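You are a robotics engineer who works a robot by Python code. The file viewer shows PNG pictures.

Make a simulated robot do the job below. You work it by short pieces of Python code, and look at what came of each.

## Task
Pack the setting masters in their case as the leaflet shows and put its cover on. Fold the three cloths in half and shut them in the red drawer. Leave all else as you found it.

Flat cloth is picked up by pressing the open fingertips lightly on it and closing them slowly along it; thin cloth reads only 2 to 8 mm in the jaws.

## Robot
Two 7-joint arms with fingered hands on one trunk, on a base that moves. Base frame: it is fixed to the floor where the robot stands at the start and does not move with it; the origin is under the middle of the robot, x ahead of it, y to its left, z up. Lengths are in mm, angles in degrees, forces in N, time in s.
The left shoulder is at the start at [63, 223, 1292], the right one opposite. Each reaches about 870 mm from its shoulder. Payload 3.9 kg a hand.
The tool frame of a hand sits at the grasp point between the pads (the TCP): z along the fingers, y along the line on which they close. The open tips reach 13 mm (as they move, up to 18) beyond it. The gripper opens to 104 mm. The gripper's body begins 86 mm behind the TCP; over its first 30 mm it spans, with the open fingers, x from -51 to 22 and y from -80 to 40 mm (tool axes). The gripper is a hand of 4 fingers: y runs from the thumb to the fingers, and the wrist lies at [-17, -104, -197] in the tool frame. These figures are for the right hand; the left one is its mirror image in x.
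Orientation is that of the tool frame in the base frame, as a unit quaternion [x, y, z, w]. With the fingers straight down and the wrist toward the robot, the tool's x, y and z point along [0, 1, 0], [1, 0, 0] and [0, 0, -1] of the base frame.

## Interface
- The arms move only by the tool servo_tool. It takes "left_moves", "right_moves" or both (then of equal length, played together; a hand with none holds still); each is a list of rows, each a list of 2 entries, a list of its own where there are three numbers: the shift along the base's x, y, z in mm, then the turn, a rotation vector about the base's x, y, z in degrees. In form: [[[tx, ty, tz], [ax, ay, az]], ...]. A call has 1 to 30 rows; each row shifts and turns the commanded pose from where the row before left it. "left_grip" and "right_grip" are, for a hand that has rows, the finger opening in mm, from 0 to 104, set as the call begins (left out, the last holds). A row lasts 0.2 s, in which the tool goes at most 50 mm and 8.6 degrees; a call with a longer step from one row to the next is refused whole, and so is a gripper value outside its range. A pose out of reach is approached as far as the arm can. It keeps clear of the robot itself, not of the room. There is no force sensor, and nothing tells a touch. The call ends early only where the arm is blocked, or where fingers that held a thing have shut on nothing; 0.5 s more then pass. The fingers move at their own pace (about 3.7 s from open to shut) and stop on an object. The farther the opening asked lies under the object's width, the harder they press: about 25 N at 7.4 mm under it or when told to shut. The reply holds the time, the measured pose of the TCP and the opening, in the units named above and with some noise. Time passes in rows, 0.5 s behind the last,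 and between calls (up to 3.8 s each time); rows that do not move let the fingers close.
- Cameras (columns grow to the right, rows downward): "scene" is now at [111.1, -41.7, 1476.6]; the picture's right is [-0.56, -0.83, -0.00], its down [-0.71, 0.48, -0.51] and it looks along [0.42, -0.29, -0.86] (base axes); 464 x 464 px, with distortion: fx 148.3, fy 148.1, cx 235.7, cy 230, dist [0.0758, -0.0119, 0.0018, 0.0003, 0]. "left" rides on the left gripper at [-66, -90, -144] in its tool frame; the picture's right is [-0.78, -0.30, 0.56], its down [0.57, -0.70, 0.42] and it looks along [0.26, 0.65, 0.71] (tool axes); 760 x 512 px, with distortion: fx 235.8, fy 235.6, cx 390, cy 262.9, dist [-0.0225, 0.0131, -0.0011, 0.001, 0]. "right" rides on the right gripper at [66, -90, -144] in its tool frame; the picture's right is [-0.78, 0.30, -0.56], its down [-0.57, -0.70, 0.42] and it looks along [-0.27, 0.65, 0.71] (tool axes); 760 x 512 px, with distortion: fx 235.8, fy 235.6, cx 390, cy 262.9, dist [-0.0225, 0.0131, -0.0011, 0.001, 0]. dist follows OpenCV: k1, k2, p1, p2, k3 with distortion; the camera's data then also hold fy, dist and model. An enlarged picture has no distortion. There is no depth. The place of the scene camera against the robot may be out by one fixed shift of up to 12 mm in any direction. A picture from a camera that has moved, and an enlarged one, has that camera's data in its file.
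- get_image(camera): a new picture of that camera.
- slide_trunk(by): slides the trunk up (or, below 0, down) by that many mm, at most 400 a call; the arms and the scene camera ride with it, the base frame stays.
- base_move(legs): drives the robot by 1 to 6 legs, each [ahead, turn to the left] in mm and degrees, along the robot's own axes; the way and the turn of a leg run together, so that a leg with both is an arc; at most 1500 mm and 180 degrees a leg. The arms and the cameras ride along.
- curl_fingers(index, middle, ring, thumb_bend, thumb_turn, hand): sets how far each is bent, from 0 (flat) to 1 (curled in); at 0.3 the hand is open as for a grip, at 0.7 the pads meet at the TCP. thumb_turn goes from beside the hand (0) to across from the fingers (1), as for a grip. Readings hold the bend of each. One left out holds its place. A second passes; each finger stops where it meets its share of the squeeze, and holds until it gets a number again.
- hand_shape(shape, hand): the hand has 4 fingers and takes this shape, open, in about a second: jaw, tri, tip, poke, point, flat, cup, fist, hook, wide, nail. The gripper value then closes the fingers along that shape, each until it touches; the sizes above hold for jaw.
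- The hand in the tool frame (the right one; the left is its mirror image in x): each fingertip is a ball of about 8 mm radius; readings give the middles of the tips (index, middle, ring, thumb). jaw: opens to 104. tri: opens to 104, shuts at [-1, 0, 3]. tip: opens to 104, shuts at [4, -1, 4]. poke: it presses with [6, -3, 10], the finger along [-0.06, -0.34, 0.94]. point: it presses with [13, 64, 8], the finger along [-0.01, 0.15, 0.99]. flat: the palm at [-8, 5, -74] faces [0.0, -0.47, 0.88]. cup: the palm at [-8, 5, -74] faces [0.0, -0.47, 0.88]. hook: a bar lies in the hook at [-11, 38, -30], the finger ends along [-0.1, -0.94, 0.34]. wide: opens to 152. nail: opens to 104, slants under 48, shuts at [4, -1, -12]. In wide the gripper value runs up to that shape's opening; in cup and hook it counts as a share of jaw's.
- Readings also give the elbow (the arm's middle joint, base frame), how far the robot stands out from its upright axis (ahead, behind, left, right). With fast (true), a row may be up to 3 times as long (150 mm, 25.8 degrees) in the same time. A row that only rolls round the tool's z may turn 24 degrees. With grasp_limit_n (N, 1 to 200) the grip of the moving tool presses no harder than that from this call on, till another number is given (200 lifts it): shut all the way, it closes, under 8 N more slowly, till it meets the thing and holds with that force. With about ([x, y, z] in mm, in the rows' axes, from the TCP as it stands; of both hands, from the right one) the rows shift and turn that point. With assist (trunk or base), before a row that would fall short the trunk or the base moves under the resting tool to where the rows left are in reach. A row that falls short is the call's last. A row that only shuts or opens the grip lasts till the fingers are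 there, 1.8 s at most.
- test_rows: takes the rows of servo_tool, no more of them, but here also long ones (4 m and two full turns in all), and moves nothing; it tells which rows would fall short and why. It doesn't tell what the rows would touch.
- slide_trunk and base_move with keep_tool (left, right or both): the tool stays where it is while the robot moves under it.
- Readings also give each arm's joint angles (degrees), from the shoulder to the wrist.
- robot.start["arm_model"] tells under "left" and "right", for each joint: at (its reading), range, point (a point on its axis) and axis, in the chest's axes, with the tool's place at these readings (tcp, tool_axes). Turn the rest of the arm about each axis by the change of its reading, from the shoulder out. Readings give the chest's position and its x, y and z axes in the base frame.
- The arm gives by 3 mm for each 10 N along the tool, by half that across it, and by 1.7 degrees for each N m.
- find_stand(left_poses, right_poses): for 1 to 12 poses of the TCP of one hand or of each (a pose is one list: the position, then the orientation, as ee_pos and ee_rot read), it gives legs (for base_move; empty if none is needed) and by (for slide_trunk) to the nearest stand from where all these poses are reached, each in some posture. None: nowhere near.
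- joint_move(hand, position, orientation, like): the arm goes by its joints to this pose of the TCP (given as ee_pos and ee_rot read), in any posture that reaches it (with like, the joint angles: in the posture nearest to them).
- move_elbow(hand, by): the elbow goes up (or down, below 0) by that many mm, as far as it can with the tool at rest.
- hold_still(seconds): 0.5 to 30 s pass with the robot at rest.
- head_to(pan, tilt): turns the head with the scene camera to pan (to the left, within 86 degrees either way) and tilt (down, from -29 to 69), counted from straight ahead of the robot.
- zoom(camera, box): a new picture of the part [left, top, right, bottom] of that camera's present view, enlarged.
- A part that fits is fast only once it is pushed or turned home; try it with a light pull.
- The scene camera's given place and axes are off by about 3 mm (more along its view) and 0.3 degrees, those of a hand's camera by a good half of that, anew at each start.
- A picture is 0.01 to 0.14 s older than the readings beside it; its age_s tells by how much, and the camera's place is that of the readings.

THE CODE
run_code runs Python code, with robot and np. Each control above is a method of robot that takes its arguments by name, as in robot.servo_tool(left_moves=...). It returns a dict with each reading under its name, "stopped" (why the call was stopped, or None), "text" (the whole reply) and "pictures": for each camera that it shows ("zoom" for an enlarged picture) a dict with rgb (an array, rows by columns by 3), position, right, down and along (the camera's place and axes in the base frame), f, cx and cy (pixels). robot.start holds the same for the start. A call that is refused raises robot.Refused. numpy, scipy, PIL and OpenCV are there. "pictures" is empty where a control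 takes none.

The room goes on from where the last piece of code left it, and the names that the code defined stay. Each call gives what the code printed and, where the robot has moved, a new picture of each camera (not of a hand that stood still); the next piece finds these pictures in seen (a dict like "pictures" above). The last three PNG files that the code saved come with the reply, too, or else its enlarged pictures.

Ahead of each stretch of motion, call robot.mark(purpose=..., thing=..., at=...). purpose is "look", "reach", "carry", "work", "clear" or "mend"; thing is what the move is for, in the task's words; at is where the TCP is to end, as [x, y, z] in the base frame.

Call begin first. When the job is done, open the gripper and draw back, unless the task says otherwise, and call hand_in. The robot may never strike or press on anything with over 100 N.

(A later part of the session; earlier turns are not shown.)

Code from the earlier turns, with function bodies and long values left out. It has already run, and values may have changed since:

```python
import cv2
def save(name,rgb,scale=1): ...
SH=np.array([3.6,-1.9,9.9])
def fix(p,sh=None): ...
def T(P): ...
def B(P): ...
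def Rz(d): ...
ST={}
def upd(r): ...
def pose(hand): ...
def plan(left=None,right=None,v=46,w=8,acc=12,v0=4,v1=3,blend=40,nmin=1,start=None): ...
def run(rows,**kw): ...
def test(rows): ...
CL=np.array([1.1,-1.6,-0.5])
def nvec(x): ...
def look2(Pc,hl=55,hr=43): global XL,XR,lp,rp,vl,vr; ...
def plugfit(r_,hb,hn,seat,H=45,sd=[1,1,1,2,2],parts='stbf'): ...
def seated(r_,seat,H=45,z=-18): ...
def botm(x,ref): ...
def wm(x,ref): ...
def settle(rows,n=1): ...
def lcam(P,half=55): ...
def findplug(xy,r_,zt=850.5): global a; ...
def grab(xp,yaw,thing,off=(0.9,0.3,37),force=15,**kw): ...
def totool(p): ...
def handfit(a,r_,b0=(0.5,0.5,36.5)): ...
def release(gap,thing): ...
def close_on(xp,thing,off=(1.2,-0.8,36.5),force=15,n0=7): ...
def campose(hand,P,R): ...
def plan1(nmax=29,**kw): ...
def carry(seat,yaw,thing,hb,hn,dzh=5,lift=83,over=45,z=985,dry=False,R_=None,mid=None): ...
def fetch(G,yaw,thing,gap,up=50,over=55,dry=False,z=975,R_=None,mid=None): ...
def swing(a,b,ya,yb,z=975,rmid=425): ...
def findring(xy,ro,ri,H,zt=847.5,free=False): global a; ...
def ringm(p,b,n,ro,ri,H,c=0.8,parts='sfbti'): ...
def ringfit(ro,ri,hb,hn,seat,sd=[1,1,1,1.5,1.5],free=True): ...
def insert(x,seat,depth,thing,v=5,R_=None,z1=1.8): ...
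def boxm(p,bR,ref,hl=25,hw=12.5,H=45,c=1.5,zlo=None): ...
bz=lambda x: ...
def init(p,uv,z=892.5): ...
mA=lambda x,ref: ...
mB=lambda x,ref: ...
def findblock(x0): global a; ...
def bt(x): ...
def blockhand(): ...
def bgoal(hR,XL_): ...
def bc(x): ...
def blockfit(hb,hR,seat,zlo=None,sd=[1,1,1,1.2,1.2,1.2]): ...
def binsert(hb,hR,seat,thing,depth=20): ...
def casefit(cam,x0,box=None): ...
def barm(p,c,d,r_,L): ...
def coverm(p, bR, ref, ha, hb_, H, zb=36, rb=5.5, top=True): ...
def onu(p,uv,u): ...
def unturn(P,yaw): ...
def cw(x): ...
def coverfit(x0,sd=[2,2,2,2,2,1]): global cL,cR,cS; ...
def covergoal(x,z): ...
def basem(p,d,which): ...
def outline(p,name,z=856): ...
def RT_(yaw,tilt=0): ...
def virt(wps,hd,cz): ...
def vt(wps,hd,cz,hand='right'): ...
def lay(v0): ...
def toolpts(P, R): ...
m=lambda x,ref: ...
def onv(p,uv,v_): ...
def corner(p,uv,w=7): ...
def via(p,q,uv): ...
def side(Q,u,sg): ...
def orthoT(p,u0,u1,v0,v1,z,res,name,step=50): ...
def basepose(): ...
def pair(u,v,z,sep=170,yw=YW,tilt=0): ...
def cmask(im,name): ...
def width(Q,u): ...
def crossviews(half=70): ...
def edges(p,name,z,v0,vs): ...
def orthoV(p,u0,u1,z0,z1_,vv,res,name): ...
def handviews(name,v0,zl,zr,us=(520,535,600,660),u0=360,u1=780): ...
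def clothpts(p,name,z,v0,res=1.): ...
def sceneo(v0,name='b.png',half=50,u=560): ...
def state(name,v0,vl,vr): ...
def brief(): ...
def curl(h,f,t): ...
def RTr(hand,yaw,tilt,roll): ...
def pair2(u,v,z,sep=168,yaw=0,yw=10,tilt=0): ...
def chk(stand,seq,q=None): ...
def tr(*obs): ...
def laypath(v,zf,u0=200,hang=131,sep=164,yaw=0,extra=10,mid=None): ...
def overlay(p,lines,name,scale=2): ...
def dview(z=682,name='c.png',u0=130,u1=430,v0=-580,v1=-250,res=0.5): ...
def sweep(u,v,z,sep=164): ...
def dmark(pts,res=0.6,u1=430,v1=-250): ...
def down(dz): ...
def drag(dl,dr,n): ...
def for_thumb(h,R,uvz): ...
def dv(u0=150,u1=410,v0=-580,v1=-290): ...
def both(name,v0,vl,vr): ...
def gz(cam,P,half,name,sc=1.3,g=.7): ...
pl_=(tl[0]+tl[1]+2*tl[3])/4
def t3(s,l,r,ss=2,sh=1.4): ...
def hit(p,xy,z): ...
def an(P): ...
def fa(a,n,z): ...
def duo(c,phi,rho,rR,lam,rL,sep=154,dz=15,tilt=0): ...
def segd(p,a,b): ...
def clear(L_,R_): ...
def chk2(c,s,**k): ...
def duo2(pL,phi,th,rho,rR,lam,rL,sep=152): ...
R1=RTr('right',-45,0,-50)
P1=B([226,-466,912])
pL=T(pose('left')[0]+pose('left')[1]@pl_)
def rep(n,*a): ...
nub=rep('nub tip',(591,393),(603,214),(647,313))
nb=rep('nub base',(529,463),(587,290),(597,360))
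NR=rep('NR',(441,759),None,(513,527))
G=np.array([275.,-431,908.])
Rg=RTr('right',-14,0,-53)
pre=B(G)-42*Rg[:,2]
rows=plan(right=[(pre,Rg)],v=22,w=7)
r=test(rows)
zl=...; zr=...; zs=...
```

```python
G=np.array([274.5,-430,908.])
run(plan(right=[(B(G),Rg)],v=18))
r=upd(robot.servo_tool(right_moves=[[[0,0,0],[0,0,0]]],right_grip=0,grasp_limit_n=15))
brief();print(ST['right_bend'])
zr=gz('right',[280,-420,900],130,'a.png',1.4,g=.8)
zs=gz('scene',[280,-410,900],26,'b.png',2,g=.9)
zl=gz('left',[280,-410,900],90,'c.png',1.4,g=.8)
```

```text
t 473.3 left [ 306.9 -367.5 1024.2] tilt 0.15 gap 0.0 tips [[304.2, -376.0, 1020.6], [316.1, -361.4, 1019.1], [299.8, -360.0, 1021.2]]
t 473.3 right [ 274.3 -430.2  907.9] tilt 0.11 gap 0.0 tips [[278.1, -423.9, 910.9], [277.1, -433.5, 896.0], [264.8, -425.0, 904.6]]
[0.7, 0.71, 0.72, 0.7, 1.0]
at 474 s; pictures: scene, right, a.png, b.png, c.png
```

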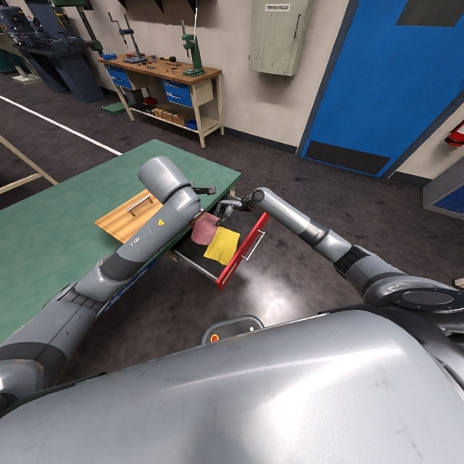

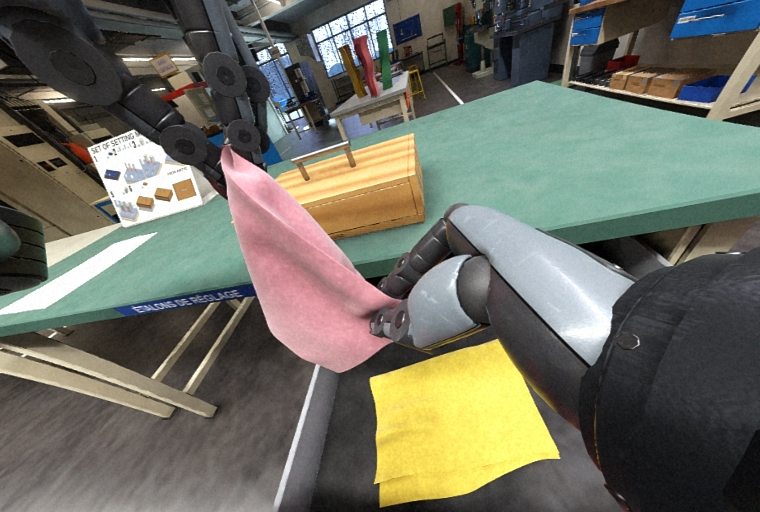

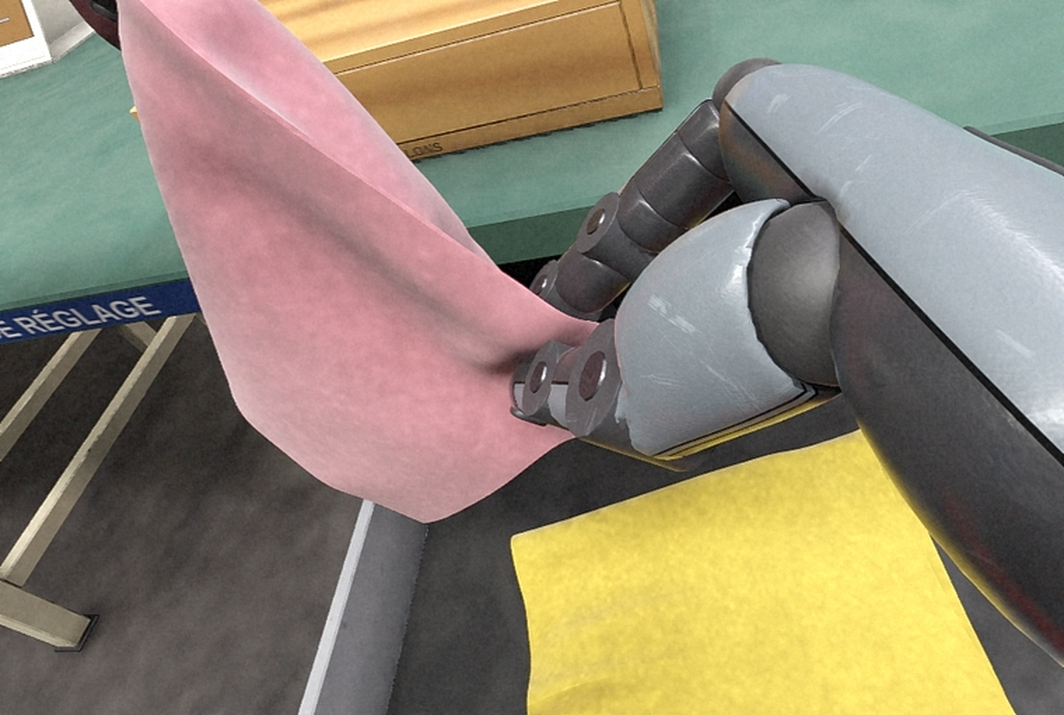

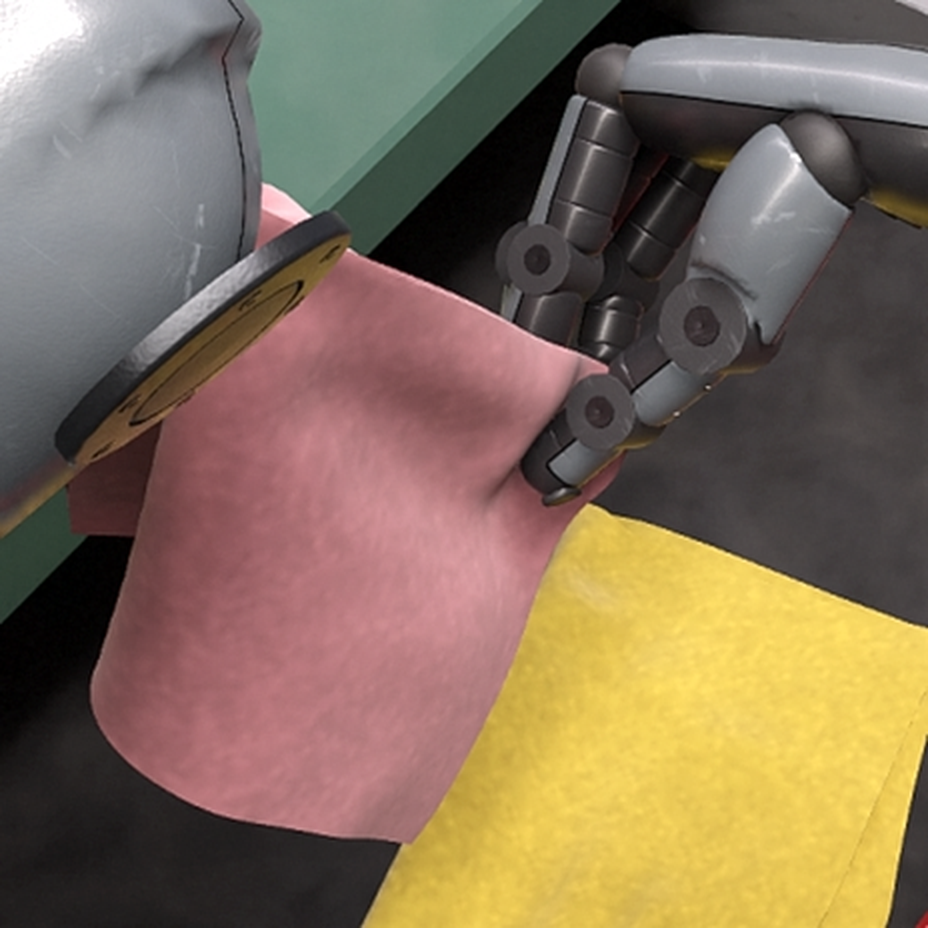

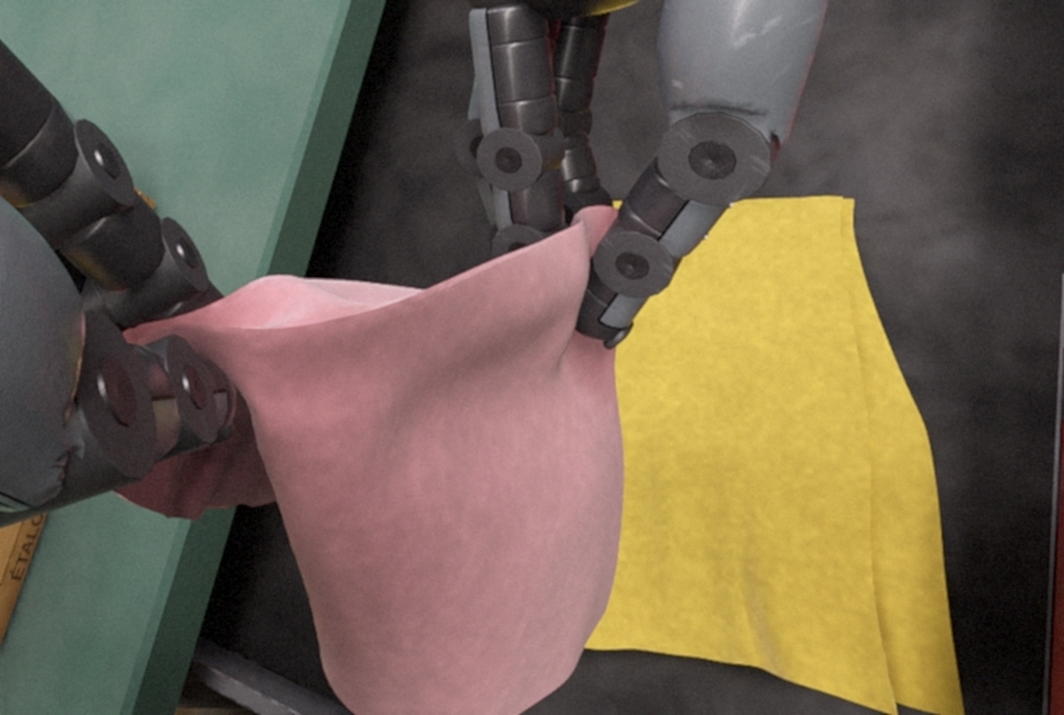

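```python
tr_=np.array(ST['right_fingertips']);pr_=(tr_[0]+tr_[1]+2*tr_[3])/4;print(pr_)
W=[duo2([298,-360,990],-24,32,8,30,-14,0,sep=146),duo2([282,-356,945],-20,0,8,0,-8,0,sep=154)]
rows=plan(left=[(*w[0],30) for w in W],right=[(*w[1],30) for w in W],v=24,w=7,acc=8);r=test(rows)
if 'every row' in r['text'] and min(clear(*w).min() for w in W)>15:
    robot.mark(purpose='carry',thing='pink cloth',at=W[-1][1][0].round().tolist())
    run(rows);brief()
    zr=gz('right',[255,-430,880],140,'a.png',1.4,g=.8)
    zs=gz('scene',[255,-430,880],30,'b.png',2,g=.9)
    zl=gz('left',[255,-430,880],140,'c.png',1.4,g=.8)
```

```text
[-1.6 -3.8  4.3]
[ 298. -360.  990.] [ 248. -473.  913.] [93. 93.] 0.0 [  35.   29.  -46.  125.   13. -108.   68.] 0.0 [ 24.  44. -32. 112.  64. -54.  25.] [-234. -471. 1029.]
[ 282. -356.  945.] [ 229. -501.  945.] [11. 11.] 0.0 [  31.   25.  -52.  122.    4. -110.   77.] 0.0 [ 33.  48. -40. 119.  43. -71.  28.] [-213. -497. 1061.]
10 rows: every row is in reach
left fingertips at the last pose, as now bent (base frame): [[335.0, -322.0, 946.0], [339.0, -304.0, 945.0], [344.0, -287.0, 950.0], [324.0, -310.0, 947.0]]
right fingertips at the last pose, as now bent (base frame): [[307.0, -454.0, 945.0], [306.0, -472.0, 944.0], [301.0, -490.0, 949.0], [293.0, -461.0, 945.0]]
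at 474 s; pictures: scene
```

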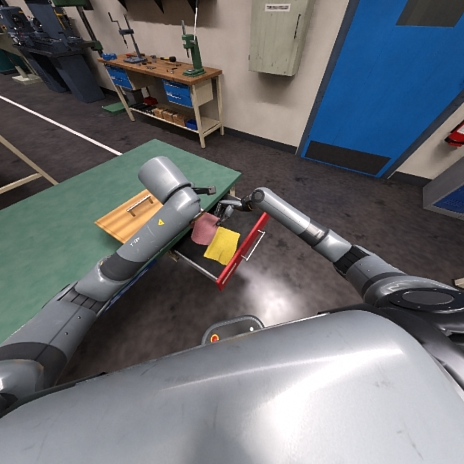

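```python
W=[duo2([298,-360,990],-24,32,9,31,-14,1,sep=146),duo2([280,-356,940],-20,0,10,3,-10,3,sep=154)]
rows=plan(left=[(*w[0],30) for w in W],right=[(*w[1],30) for w in W],v=24,w=7,acc=8);r=test(rows)
if 'every row' in r['text'] and min(clear(*w).min() for w in W)>15:
    robot.mark(purpose='carry',thing='pink cloth',at=W[-1][1][0].round().tolist())
    run(rows);brief()
    zr=gz('right',[255,-430,880],140,'a.png',1.4,g=.8)
    zs=gz('scene',[255,-430,880],30,'b.png',2,g=.9)
    zl=gz('left',[255,-430,880],140,'c.png',1.4,g=.8)
```

```text
[ 298. -360.  990.] [ 248. -473.  913.] [100. 100.] 0.0 [  34.   29.  -45.  126.   13. -107.   68.] 0.0 [ 24.  44. -32. 111.  66. -54.  23.] [-235. -471. 1030.]
[ 280. -356.  940.] [ 227. -501.  940.] [33. 33.] 0.0 [  28.   26.  -51.  124.    3. -106.   77.] 0.0 [ 32.  49. -38. 119.  48. -68.  25.] [-221. -496. 1061.]
10 rows: every row is in reach
left fingertips at the last pose, as now bent (base frame): [[333.0, -322.0, 941.0], [338.0, -304.0, 939.0], [343.0, -287.0, 944.0], [322.0, -310.0, 942.0]]
right fingertips at the last pose, as now bent (base frame): [[304.0, -454.0, 941.0], [305.0, -472.0, 939.0], [300.0, -490.0, 943.0], [291.0, -462.0, 940.0]]
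t 476.2 left [ 282.7 -358.1  944.4] tilt 0.46 gap 0.0 tips [[282.3, -367.1, 941.2], [289.8, -349.9, 938.8], [273.7, -352.8, 941.3]]
t 476.2 right [ 231.6 -499.6  944.6] tilt 0.35 gap 0.0 tips [[235.8, -492.6, 941.2], [233.1, -510.9, 938.8], [221.2, -499.7, 940.2]]
at 477 s; pictures: scene, right, left, a.png, b.png, c.png
```

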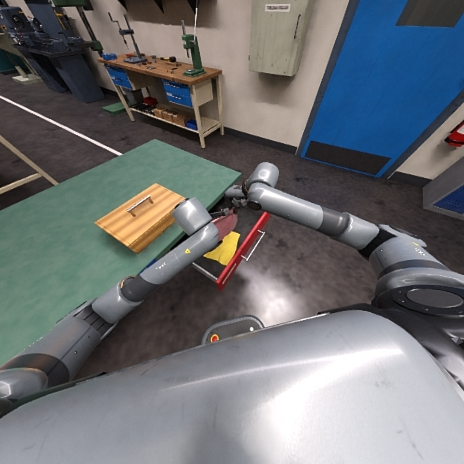

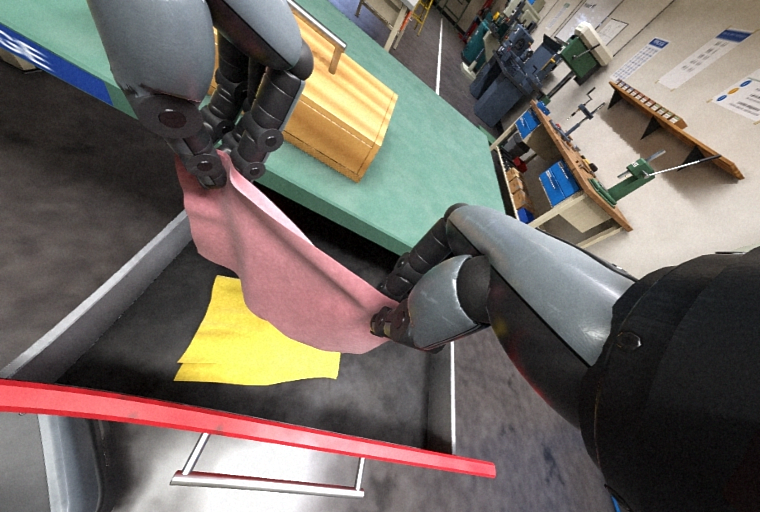

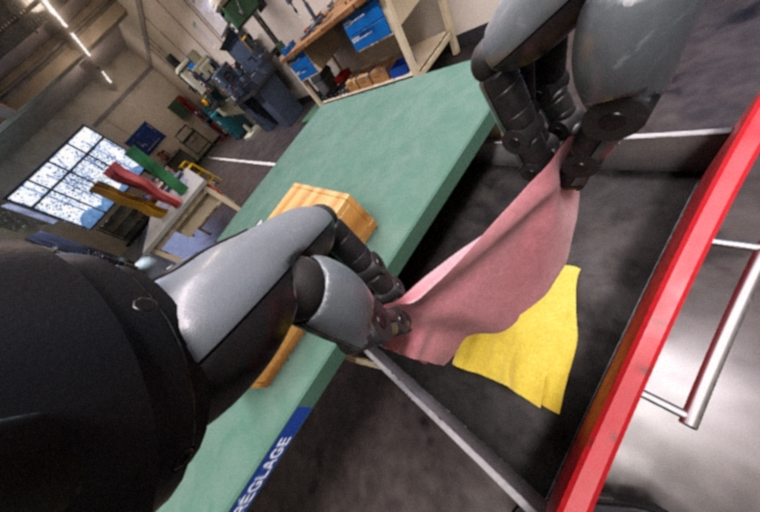

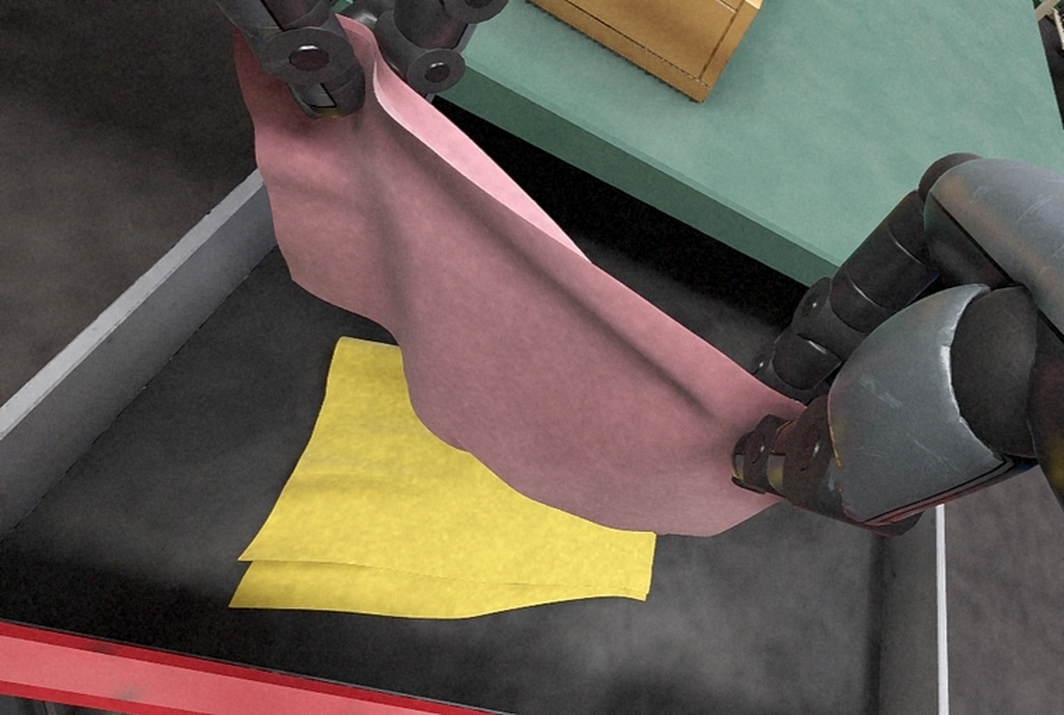

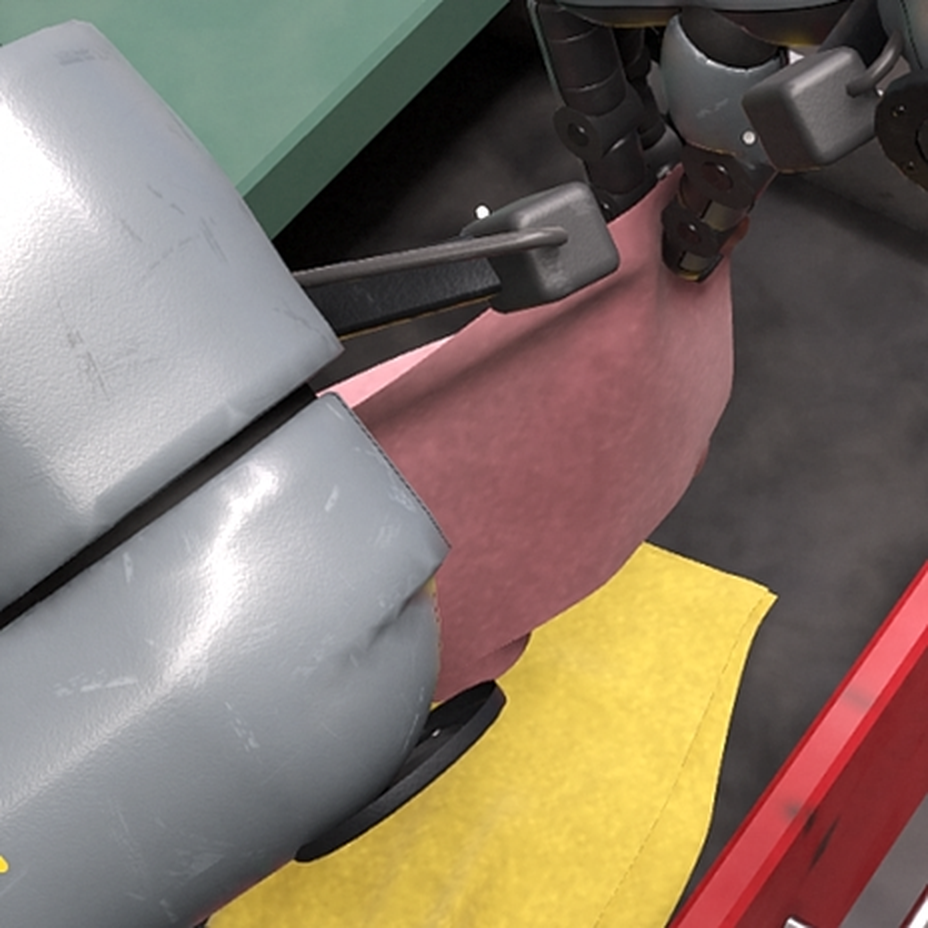

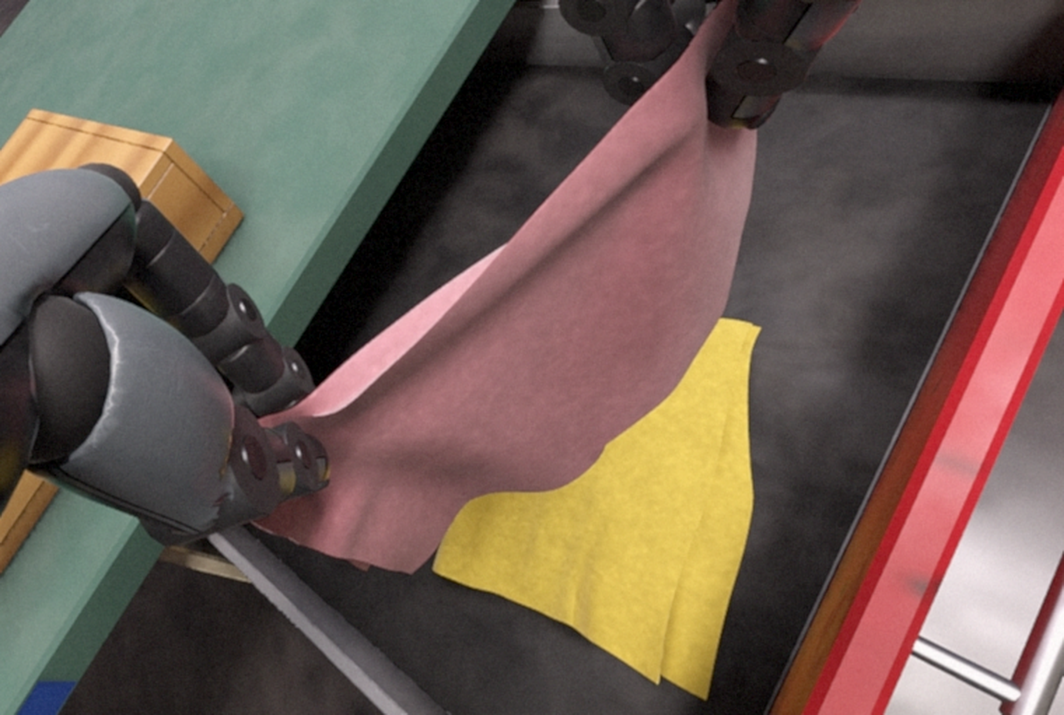

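```python
fs=fix(zs,Rz(ST['robot x, y, heading'][2])@SH);fl=fix(zl,pose('left')[1]@CL);fr=zr
pR=T(pose('right')[0]+pose('right')[1]@pr_);pL=T(pose('left')[0]+pose('left')[1]@pl_);print(pL,pR)
ax=(pR-pL)[:2]/np.linalg.norm((pR-pL)[:2]);nx=np.array([ax[1],-ax[0]]);O=pL[:2]-28*ax
for n,a in dict(NL=(None,(415,573),(293,280)),notch=((532,631),(606,443),(470,451))).items():
    X,e=t3(*a);print(n,an(X),e)
for xy in[(293,280),(385,330),(410,400),(445,442),(470,451),(530,497),(600,525),(660,534),(710,537),(770,505)]: print('R',xy,an(hit(fr,np.array(xy)/1.4,826)))
for xy in[(415,573),(465,503),(560,488),(600,455),(660,403),(700,352),(725,315)]: print('L',xy,an(hit(fl,np.array(xy)/1.4,826)))
for xy in[(440,700),(495,680),(528,645),(532,631),(605,585),(680,505),(705,460),(730,400)]: print('S',xy,an(hit(fs,np.array(xy)/2,826)))
z2=gz('right',[232,-465,850],75,'a.png',1.4,g=.8)
z4=gz('scene',[232,-465,850],16,'b.png',2,g=.7)
z3=gz('left',[232,-465,850],65,'c.png',1.4,g=.7)
```

```text
[ 280.2 -355.9  940.1] [ 227.7 -500.3  940.2]
NL [ 10.  10. 816.] [1.4, 1.4]
notch [109.  23. 836.] [2.2, 3.9, 1.7]
R (293, 280) [ 14.  11. 826.]
R (385, 330) [ 51.   4. 826.]
R (410, 400) [ 79.  19. 826.]
R (445, 442) [100.  23. 826.]
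R (470, 451) [110.  20. 826.]
R (530, 497) [140.  20. 826.]
R (600, 525) [170.  12. 826.]
R (660, 534) [193.  -1. 826.]
R (710, 537) [214. -14. 826.]
R (770, 505) [232. -46. 826.]
L (415, 573) [ 12.  14. 826.]
L (465, 503) [ 47.   5. 826.]
L (560, 488) [ 81.  23. 826.]
L (600, 455) [102.  23. 826.]
L (660, 403) [132.  22. 826.]
L (700, 352) [158.  17. 826.]
L (725, 315) [175.  12. 826.]
S (440, 700) [ 79.  20. 826.]
S (495, 680) [ 96.  25. 826.]
S (528, 645) [111.  20. 826.]
S (532, 631) [115.  17. 826.]
S (605, 585) [142.  17. 826.]
S (680, 505) [179.   7. 826.]
S (705, 460) [196.  -3. 826.]
S (730, 400) [217. -17. 826.]
at 477 s; pictures: a.png, b.png, c.png
```

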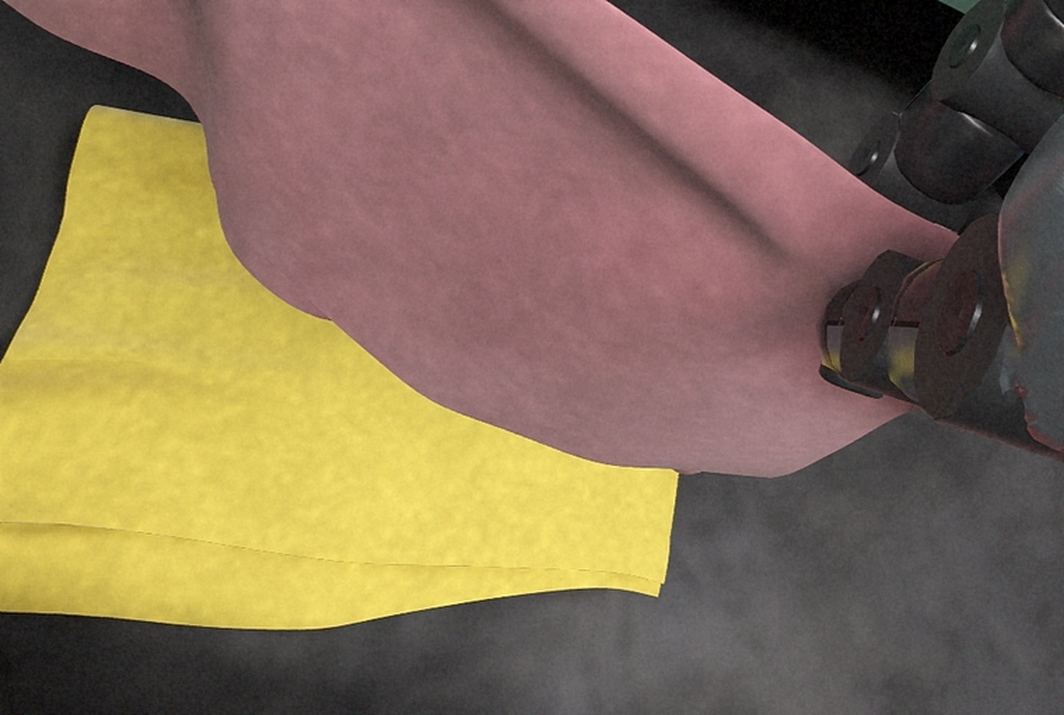

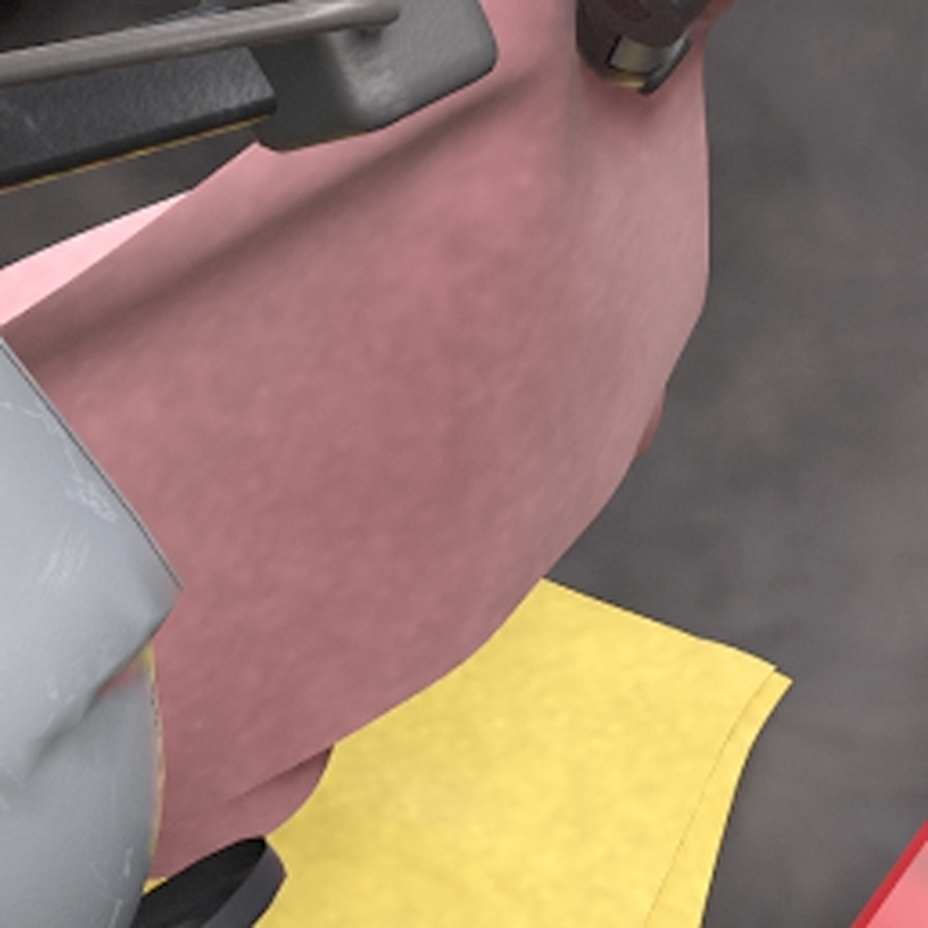

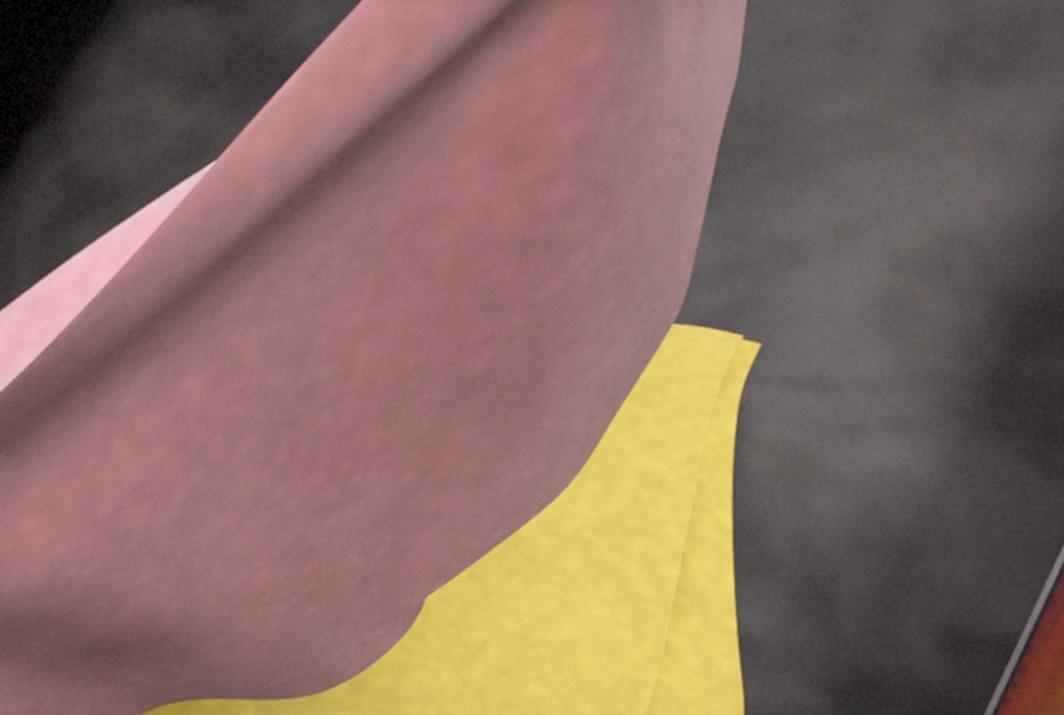

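```python
fs=fix(z4,Rz(ST['robot x, y, heading'][2])@SH);fl=fix(z3,pose('left')[1]@CL);fr=z2
for n,a in dict(kink=((707,295),(740,65),(778,477)),kink2=((707,295),None,(778,477)),bit=((650,445),None,(692,474)),k3=((620,488),(683,303),(600,464)),k4=((465,660),(565,487),(440,404)),notch=((333,745),(427,597),(332,320))).items():
    X,e=t3(*a);print(n,an(X),e)
print('cams',an(T(fs['position'])),an(T(fl['position'])),an(T(fr['position'])))
# visual hull in a few horizontal slices
def mask(p):
    a=p['rgb'].astype(float);return (a[...,0]>a[...,1]*1.25)&(a[...,2]>a[...,1]*.85)&(a[...,0]>50)&(a[...,0]<a[...,1]*2.6)
def bg(p):
    a=p['rgb'].astype(float);return ~mask(p)
views=[fix(zs,Rz(ST['robot x, y, heading'][2])@SH),fix(zl,pose('left')[1]@CL),zr]
A,N=np.meshgrid(np.arange(-20,240,1.),np.arange(-80,60,1.));tiles=[]
for z in(900,880,860,840,825,810):
    P=np.stack([O[0]+A*ax[0]+N*nx[0],O[1]+A*ax[1]+N*nx[1],np.full_like(A,z)],-1).reshape(-1,3);P=B(P);im=np.zeros((A.size,3),'uint8')
    for k,p in enumerate(views):
        X=(P-np.array(p['position']))@np.array([p['right'],p['down'],p['along']]).T;x=(p['f']*X[:,0]/X[:,2]+p['cx']).round().astype(int);y=(p['f']*X[:,1]/X[:,2]+p['cy']).round().astype(int)
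        m=mask(p);ok=(x>=0)&(y>=0)&(x<m.shape[1])&(y<m.shape[0]);im[ok,k]=255*m[y[ok],x[ok]]
    im=cv2.resize(im.reshape(*A.shape,3),None,fx=2,fy=2,interpolation=cv2.INTER_NEAREST)
    for a_ in range(0,240,50): cv2.line(im,((a_+20)*2,0),((a_+20)*2,280),(128,128,128),1)
    cv2.line(im,(0,160),(520,160),(128,128,128),1);cv2.putText(im,str(z),(5,270),0,.7,(255,128,0),2);tiles.append(im)
save('a.png',np.vstack([np.hstack(tiles[i:i+2]) for i in(0,2,4)]))
```

```text
kink [206.  -3. 855.] [0.9, 2.0, 1.3]
kink2 [204.  -1. 858.] [0.2, 0.2]
bit [196.  -5. 818.] [0.4, 0.4]
k3 [172.  16. 845.] [2.1, 2.5, 0.4]
k4 [138.  23. 835.] [1.6, 2.4, 1.6]
notch [109.  24. 837.] [2.3, 4.3, 2.1]
cams [ -70.  348. 1418.] [  70.   97. 1091.] [ 137.   95. 1090.]
at 477 s; pictures: a.png
```

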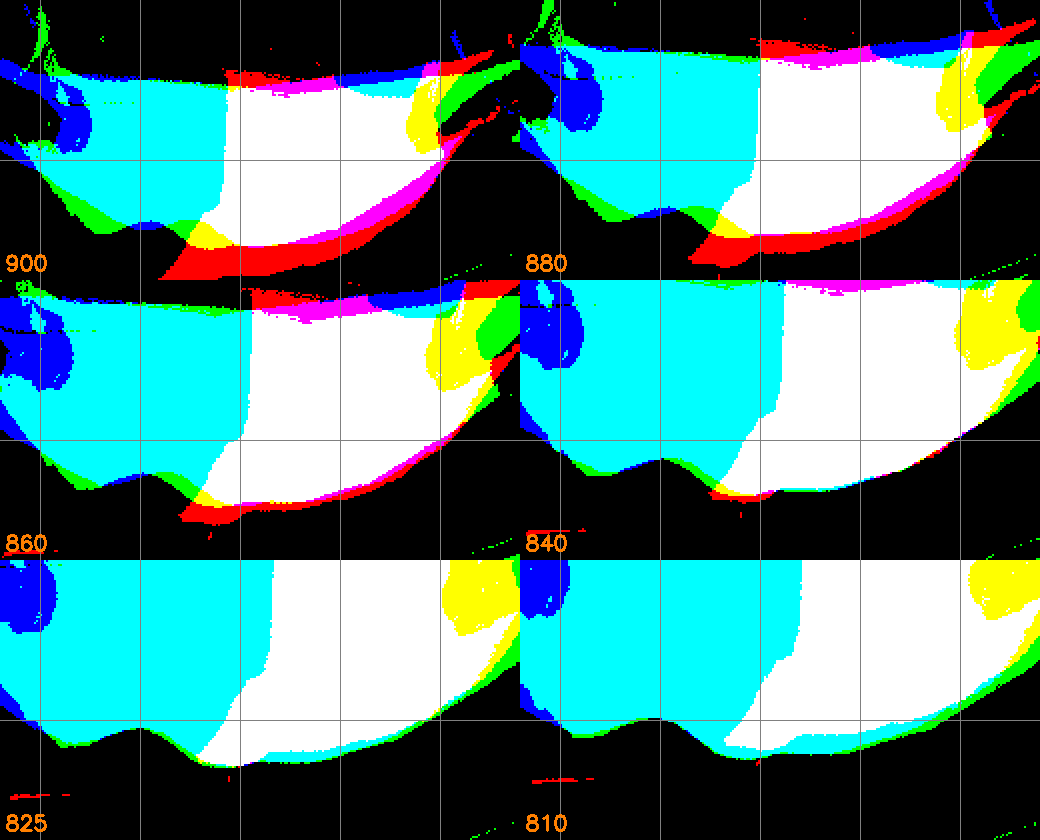

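```python
f=B([-nx[0],-nx[1],0]);up=np.array([0,0,1.])
S=[22*f+10*up,-44*f-20*up,22*f+10*up,22*f+10*up,-22*f-10*up]
m=[[s.tolist(),[0,0,0]] for s in S]
robot.mark(purpose='mend',thing='pink cloth',at=pose('right')[0].round().tolist())
r=upd(robot.servo_tool(left_moves=m,right_moves=m));r=upd(robot.hold_still(seconds=0.8));brief()
zr=gz('right',[255,-430,880],140,'a.png',1.4,g=.8)
zs=gz('scene',[245,-450,880],24,'b.png',2,g=.8)
zl=gz('left',[255,-430,880],140,'c.png',1.4,g=.8)
```

```text
t 480.9 left [ 280.8 -358.2  945.6] tilt 0.46 gap 0.0 tips [[280.5, -367.2, 942.4], [287.9, -350.0, 940.0], [271.9, -352.9, 942.5]]
t 480.9 right [ 230.  -500.   944.7] tilt 0.43 gap 0.0 tips [[234.2, -493.1, 941.3], [231.5, -511.4, 938.9], [219.7, -500.1, 940.3]]
at 482 s; pictures: scene, a.png, b.png, c.png
```

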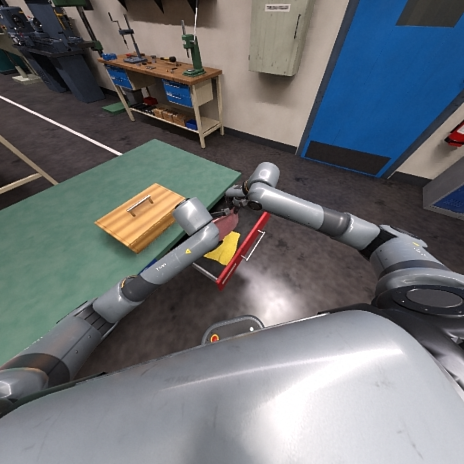

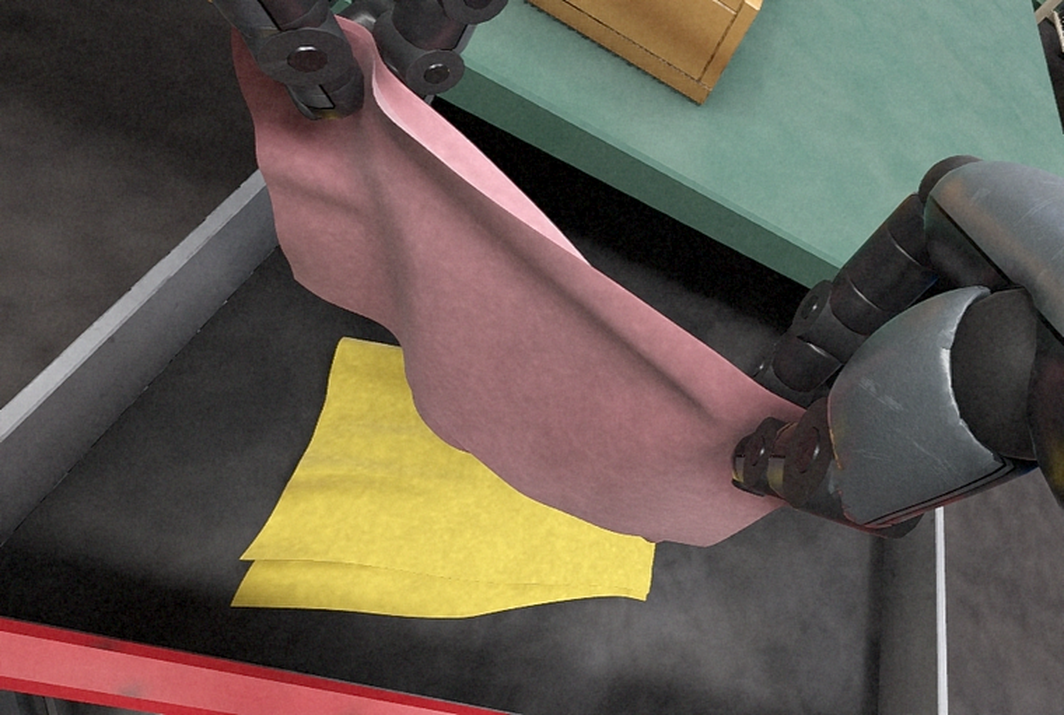

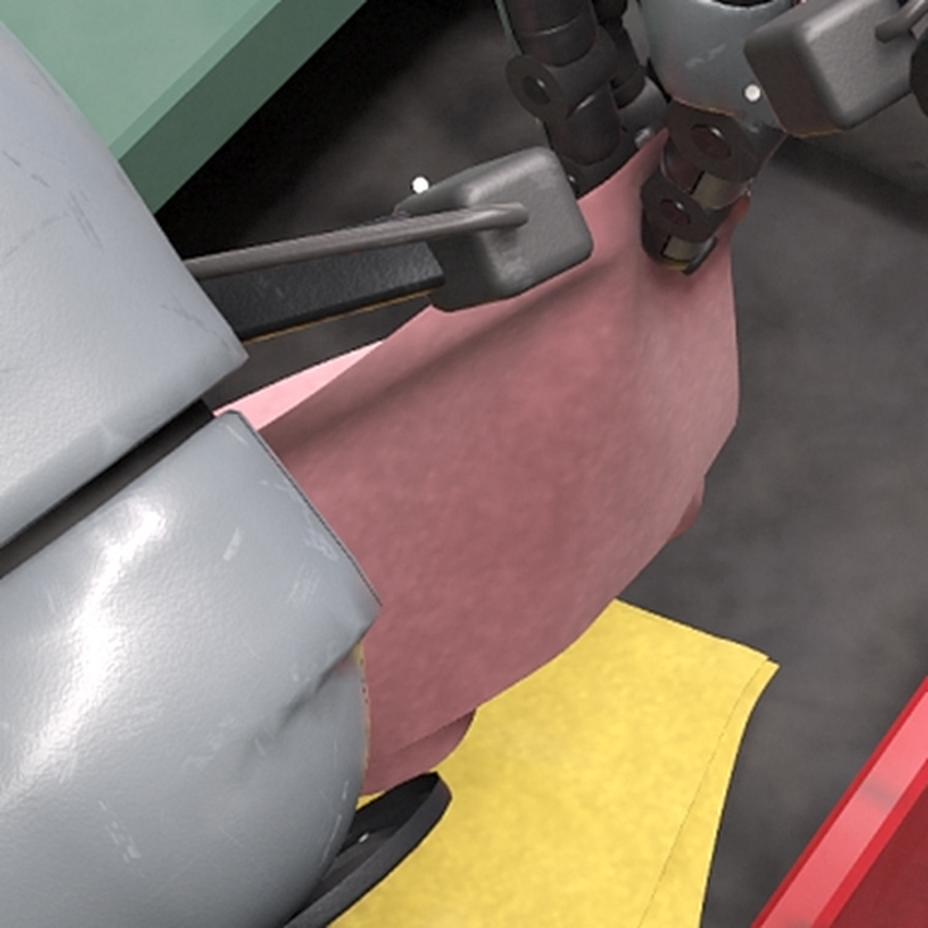

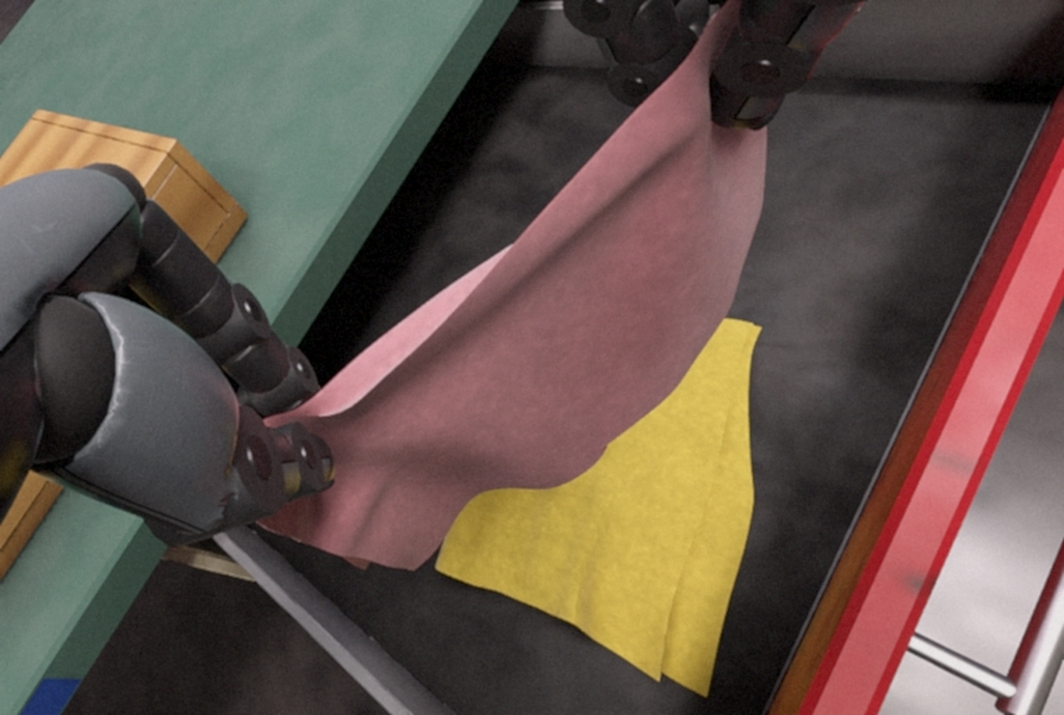

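```python
def duo3(u,v,z,phi=0,sep=155,th=0,ro=3,yw=10):
    return duo([u,v,z],phi,yw,ro,-yw,ro,sep=sep,dz=th)
S=[(222,-437,895,-10),(192,-442,850,0),(208,-442,812,0),(258,-442,760,0)]
W=[duo3(*s) for s in S];bl=[40,14,20,0]
rows=plan(left=[(*w[0],b_) for w,b_ in zip(W,bl)],right=[(*w[1],b_) for w,b_ in zip(W,bl)],v=20,w=6,acc=6);r=test(rows)
if 'every row' in r['text']:
    robot.mark(purpose='work',thing='pink cloth',at=W[-1][1][0].round().tolist())
    run(rows);brief()
    zr=gz('right',[215,-442,700],120,'a.png',1.4,g=.8)
    zs=gz('scene',[215,-442,710],24,'b.png',2,g=.8)
    zl=gz('left',[215,-442,700],120,'c.png',1.4,g=.8)
```

```text
15 rows: every row is in reach
left fingertips at the last pose, as now bent (base frame): [[317.0, -331.0, 760.0], [315.0, -313.0, 758.0], [314.0, -295.0, 762.0], [303.0, -324.0, 761.0]]
right fingertips at the last pose, as now bent (base frame): [[335.0, -466.0, 760.0], [342.0, -483.0, 759.0], [344.0, -502.0, 763.0], [326.0, -479.0, 760.0]]
t 486.3 left [ 263.1 -365.7  763.6] tilt 0.69 gap 0.0 tips [[265.8, -374.3, 760.5], [267.0, -355.6, 758.0], [255.3, -364.2, 760.3]]
t 486.3 right [ 262.9 -517.7  763.9] tilt 0.47 gap 0.0 tips [[264.4, -509.7, 760.5], [268.3, -527.8, 758.2], [254.4, -522.0, 761.1]]
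at 486 s; pictures: scene, right, left, a.png, b.png, c.png
```

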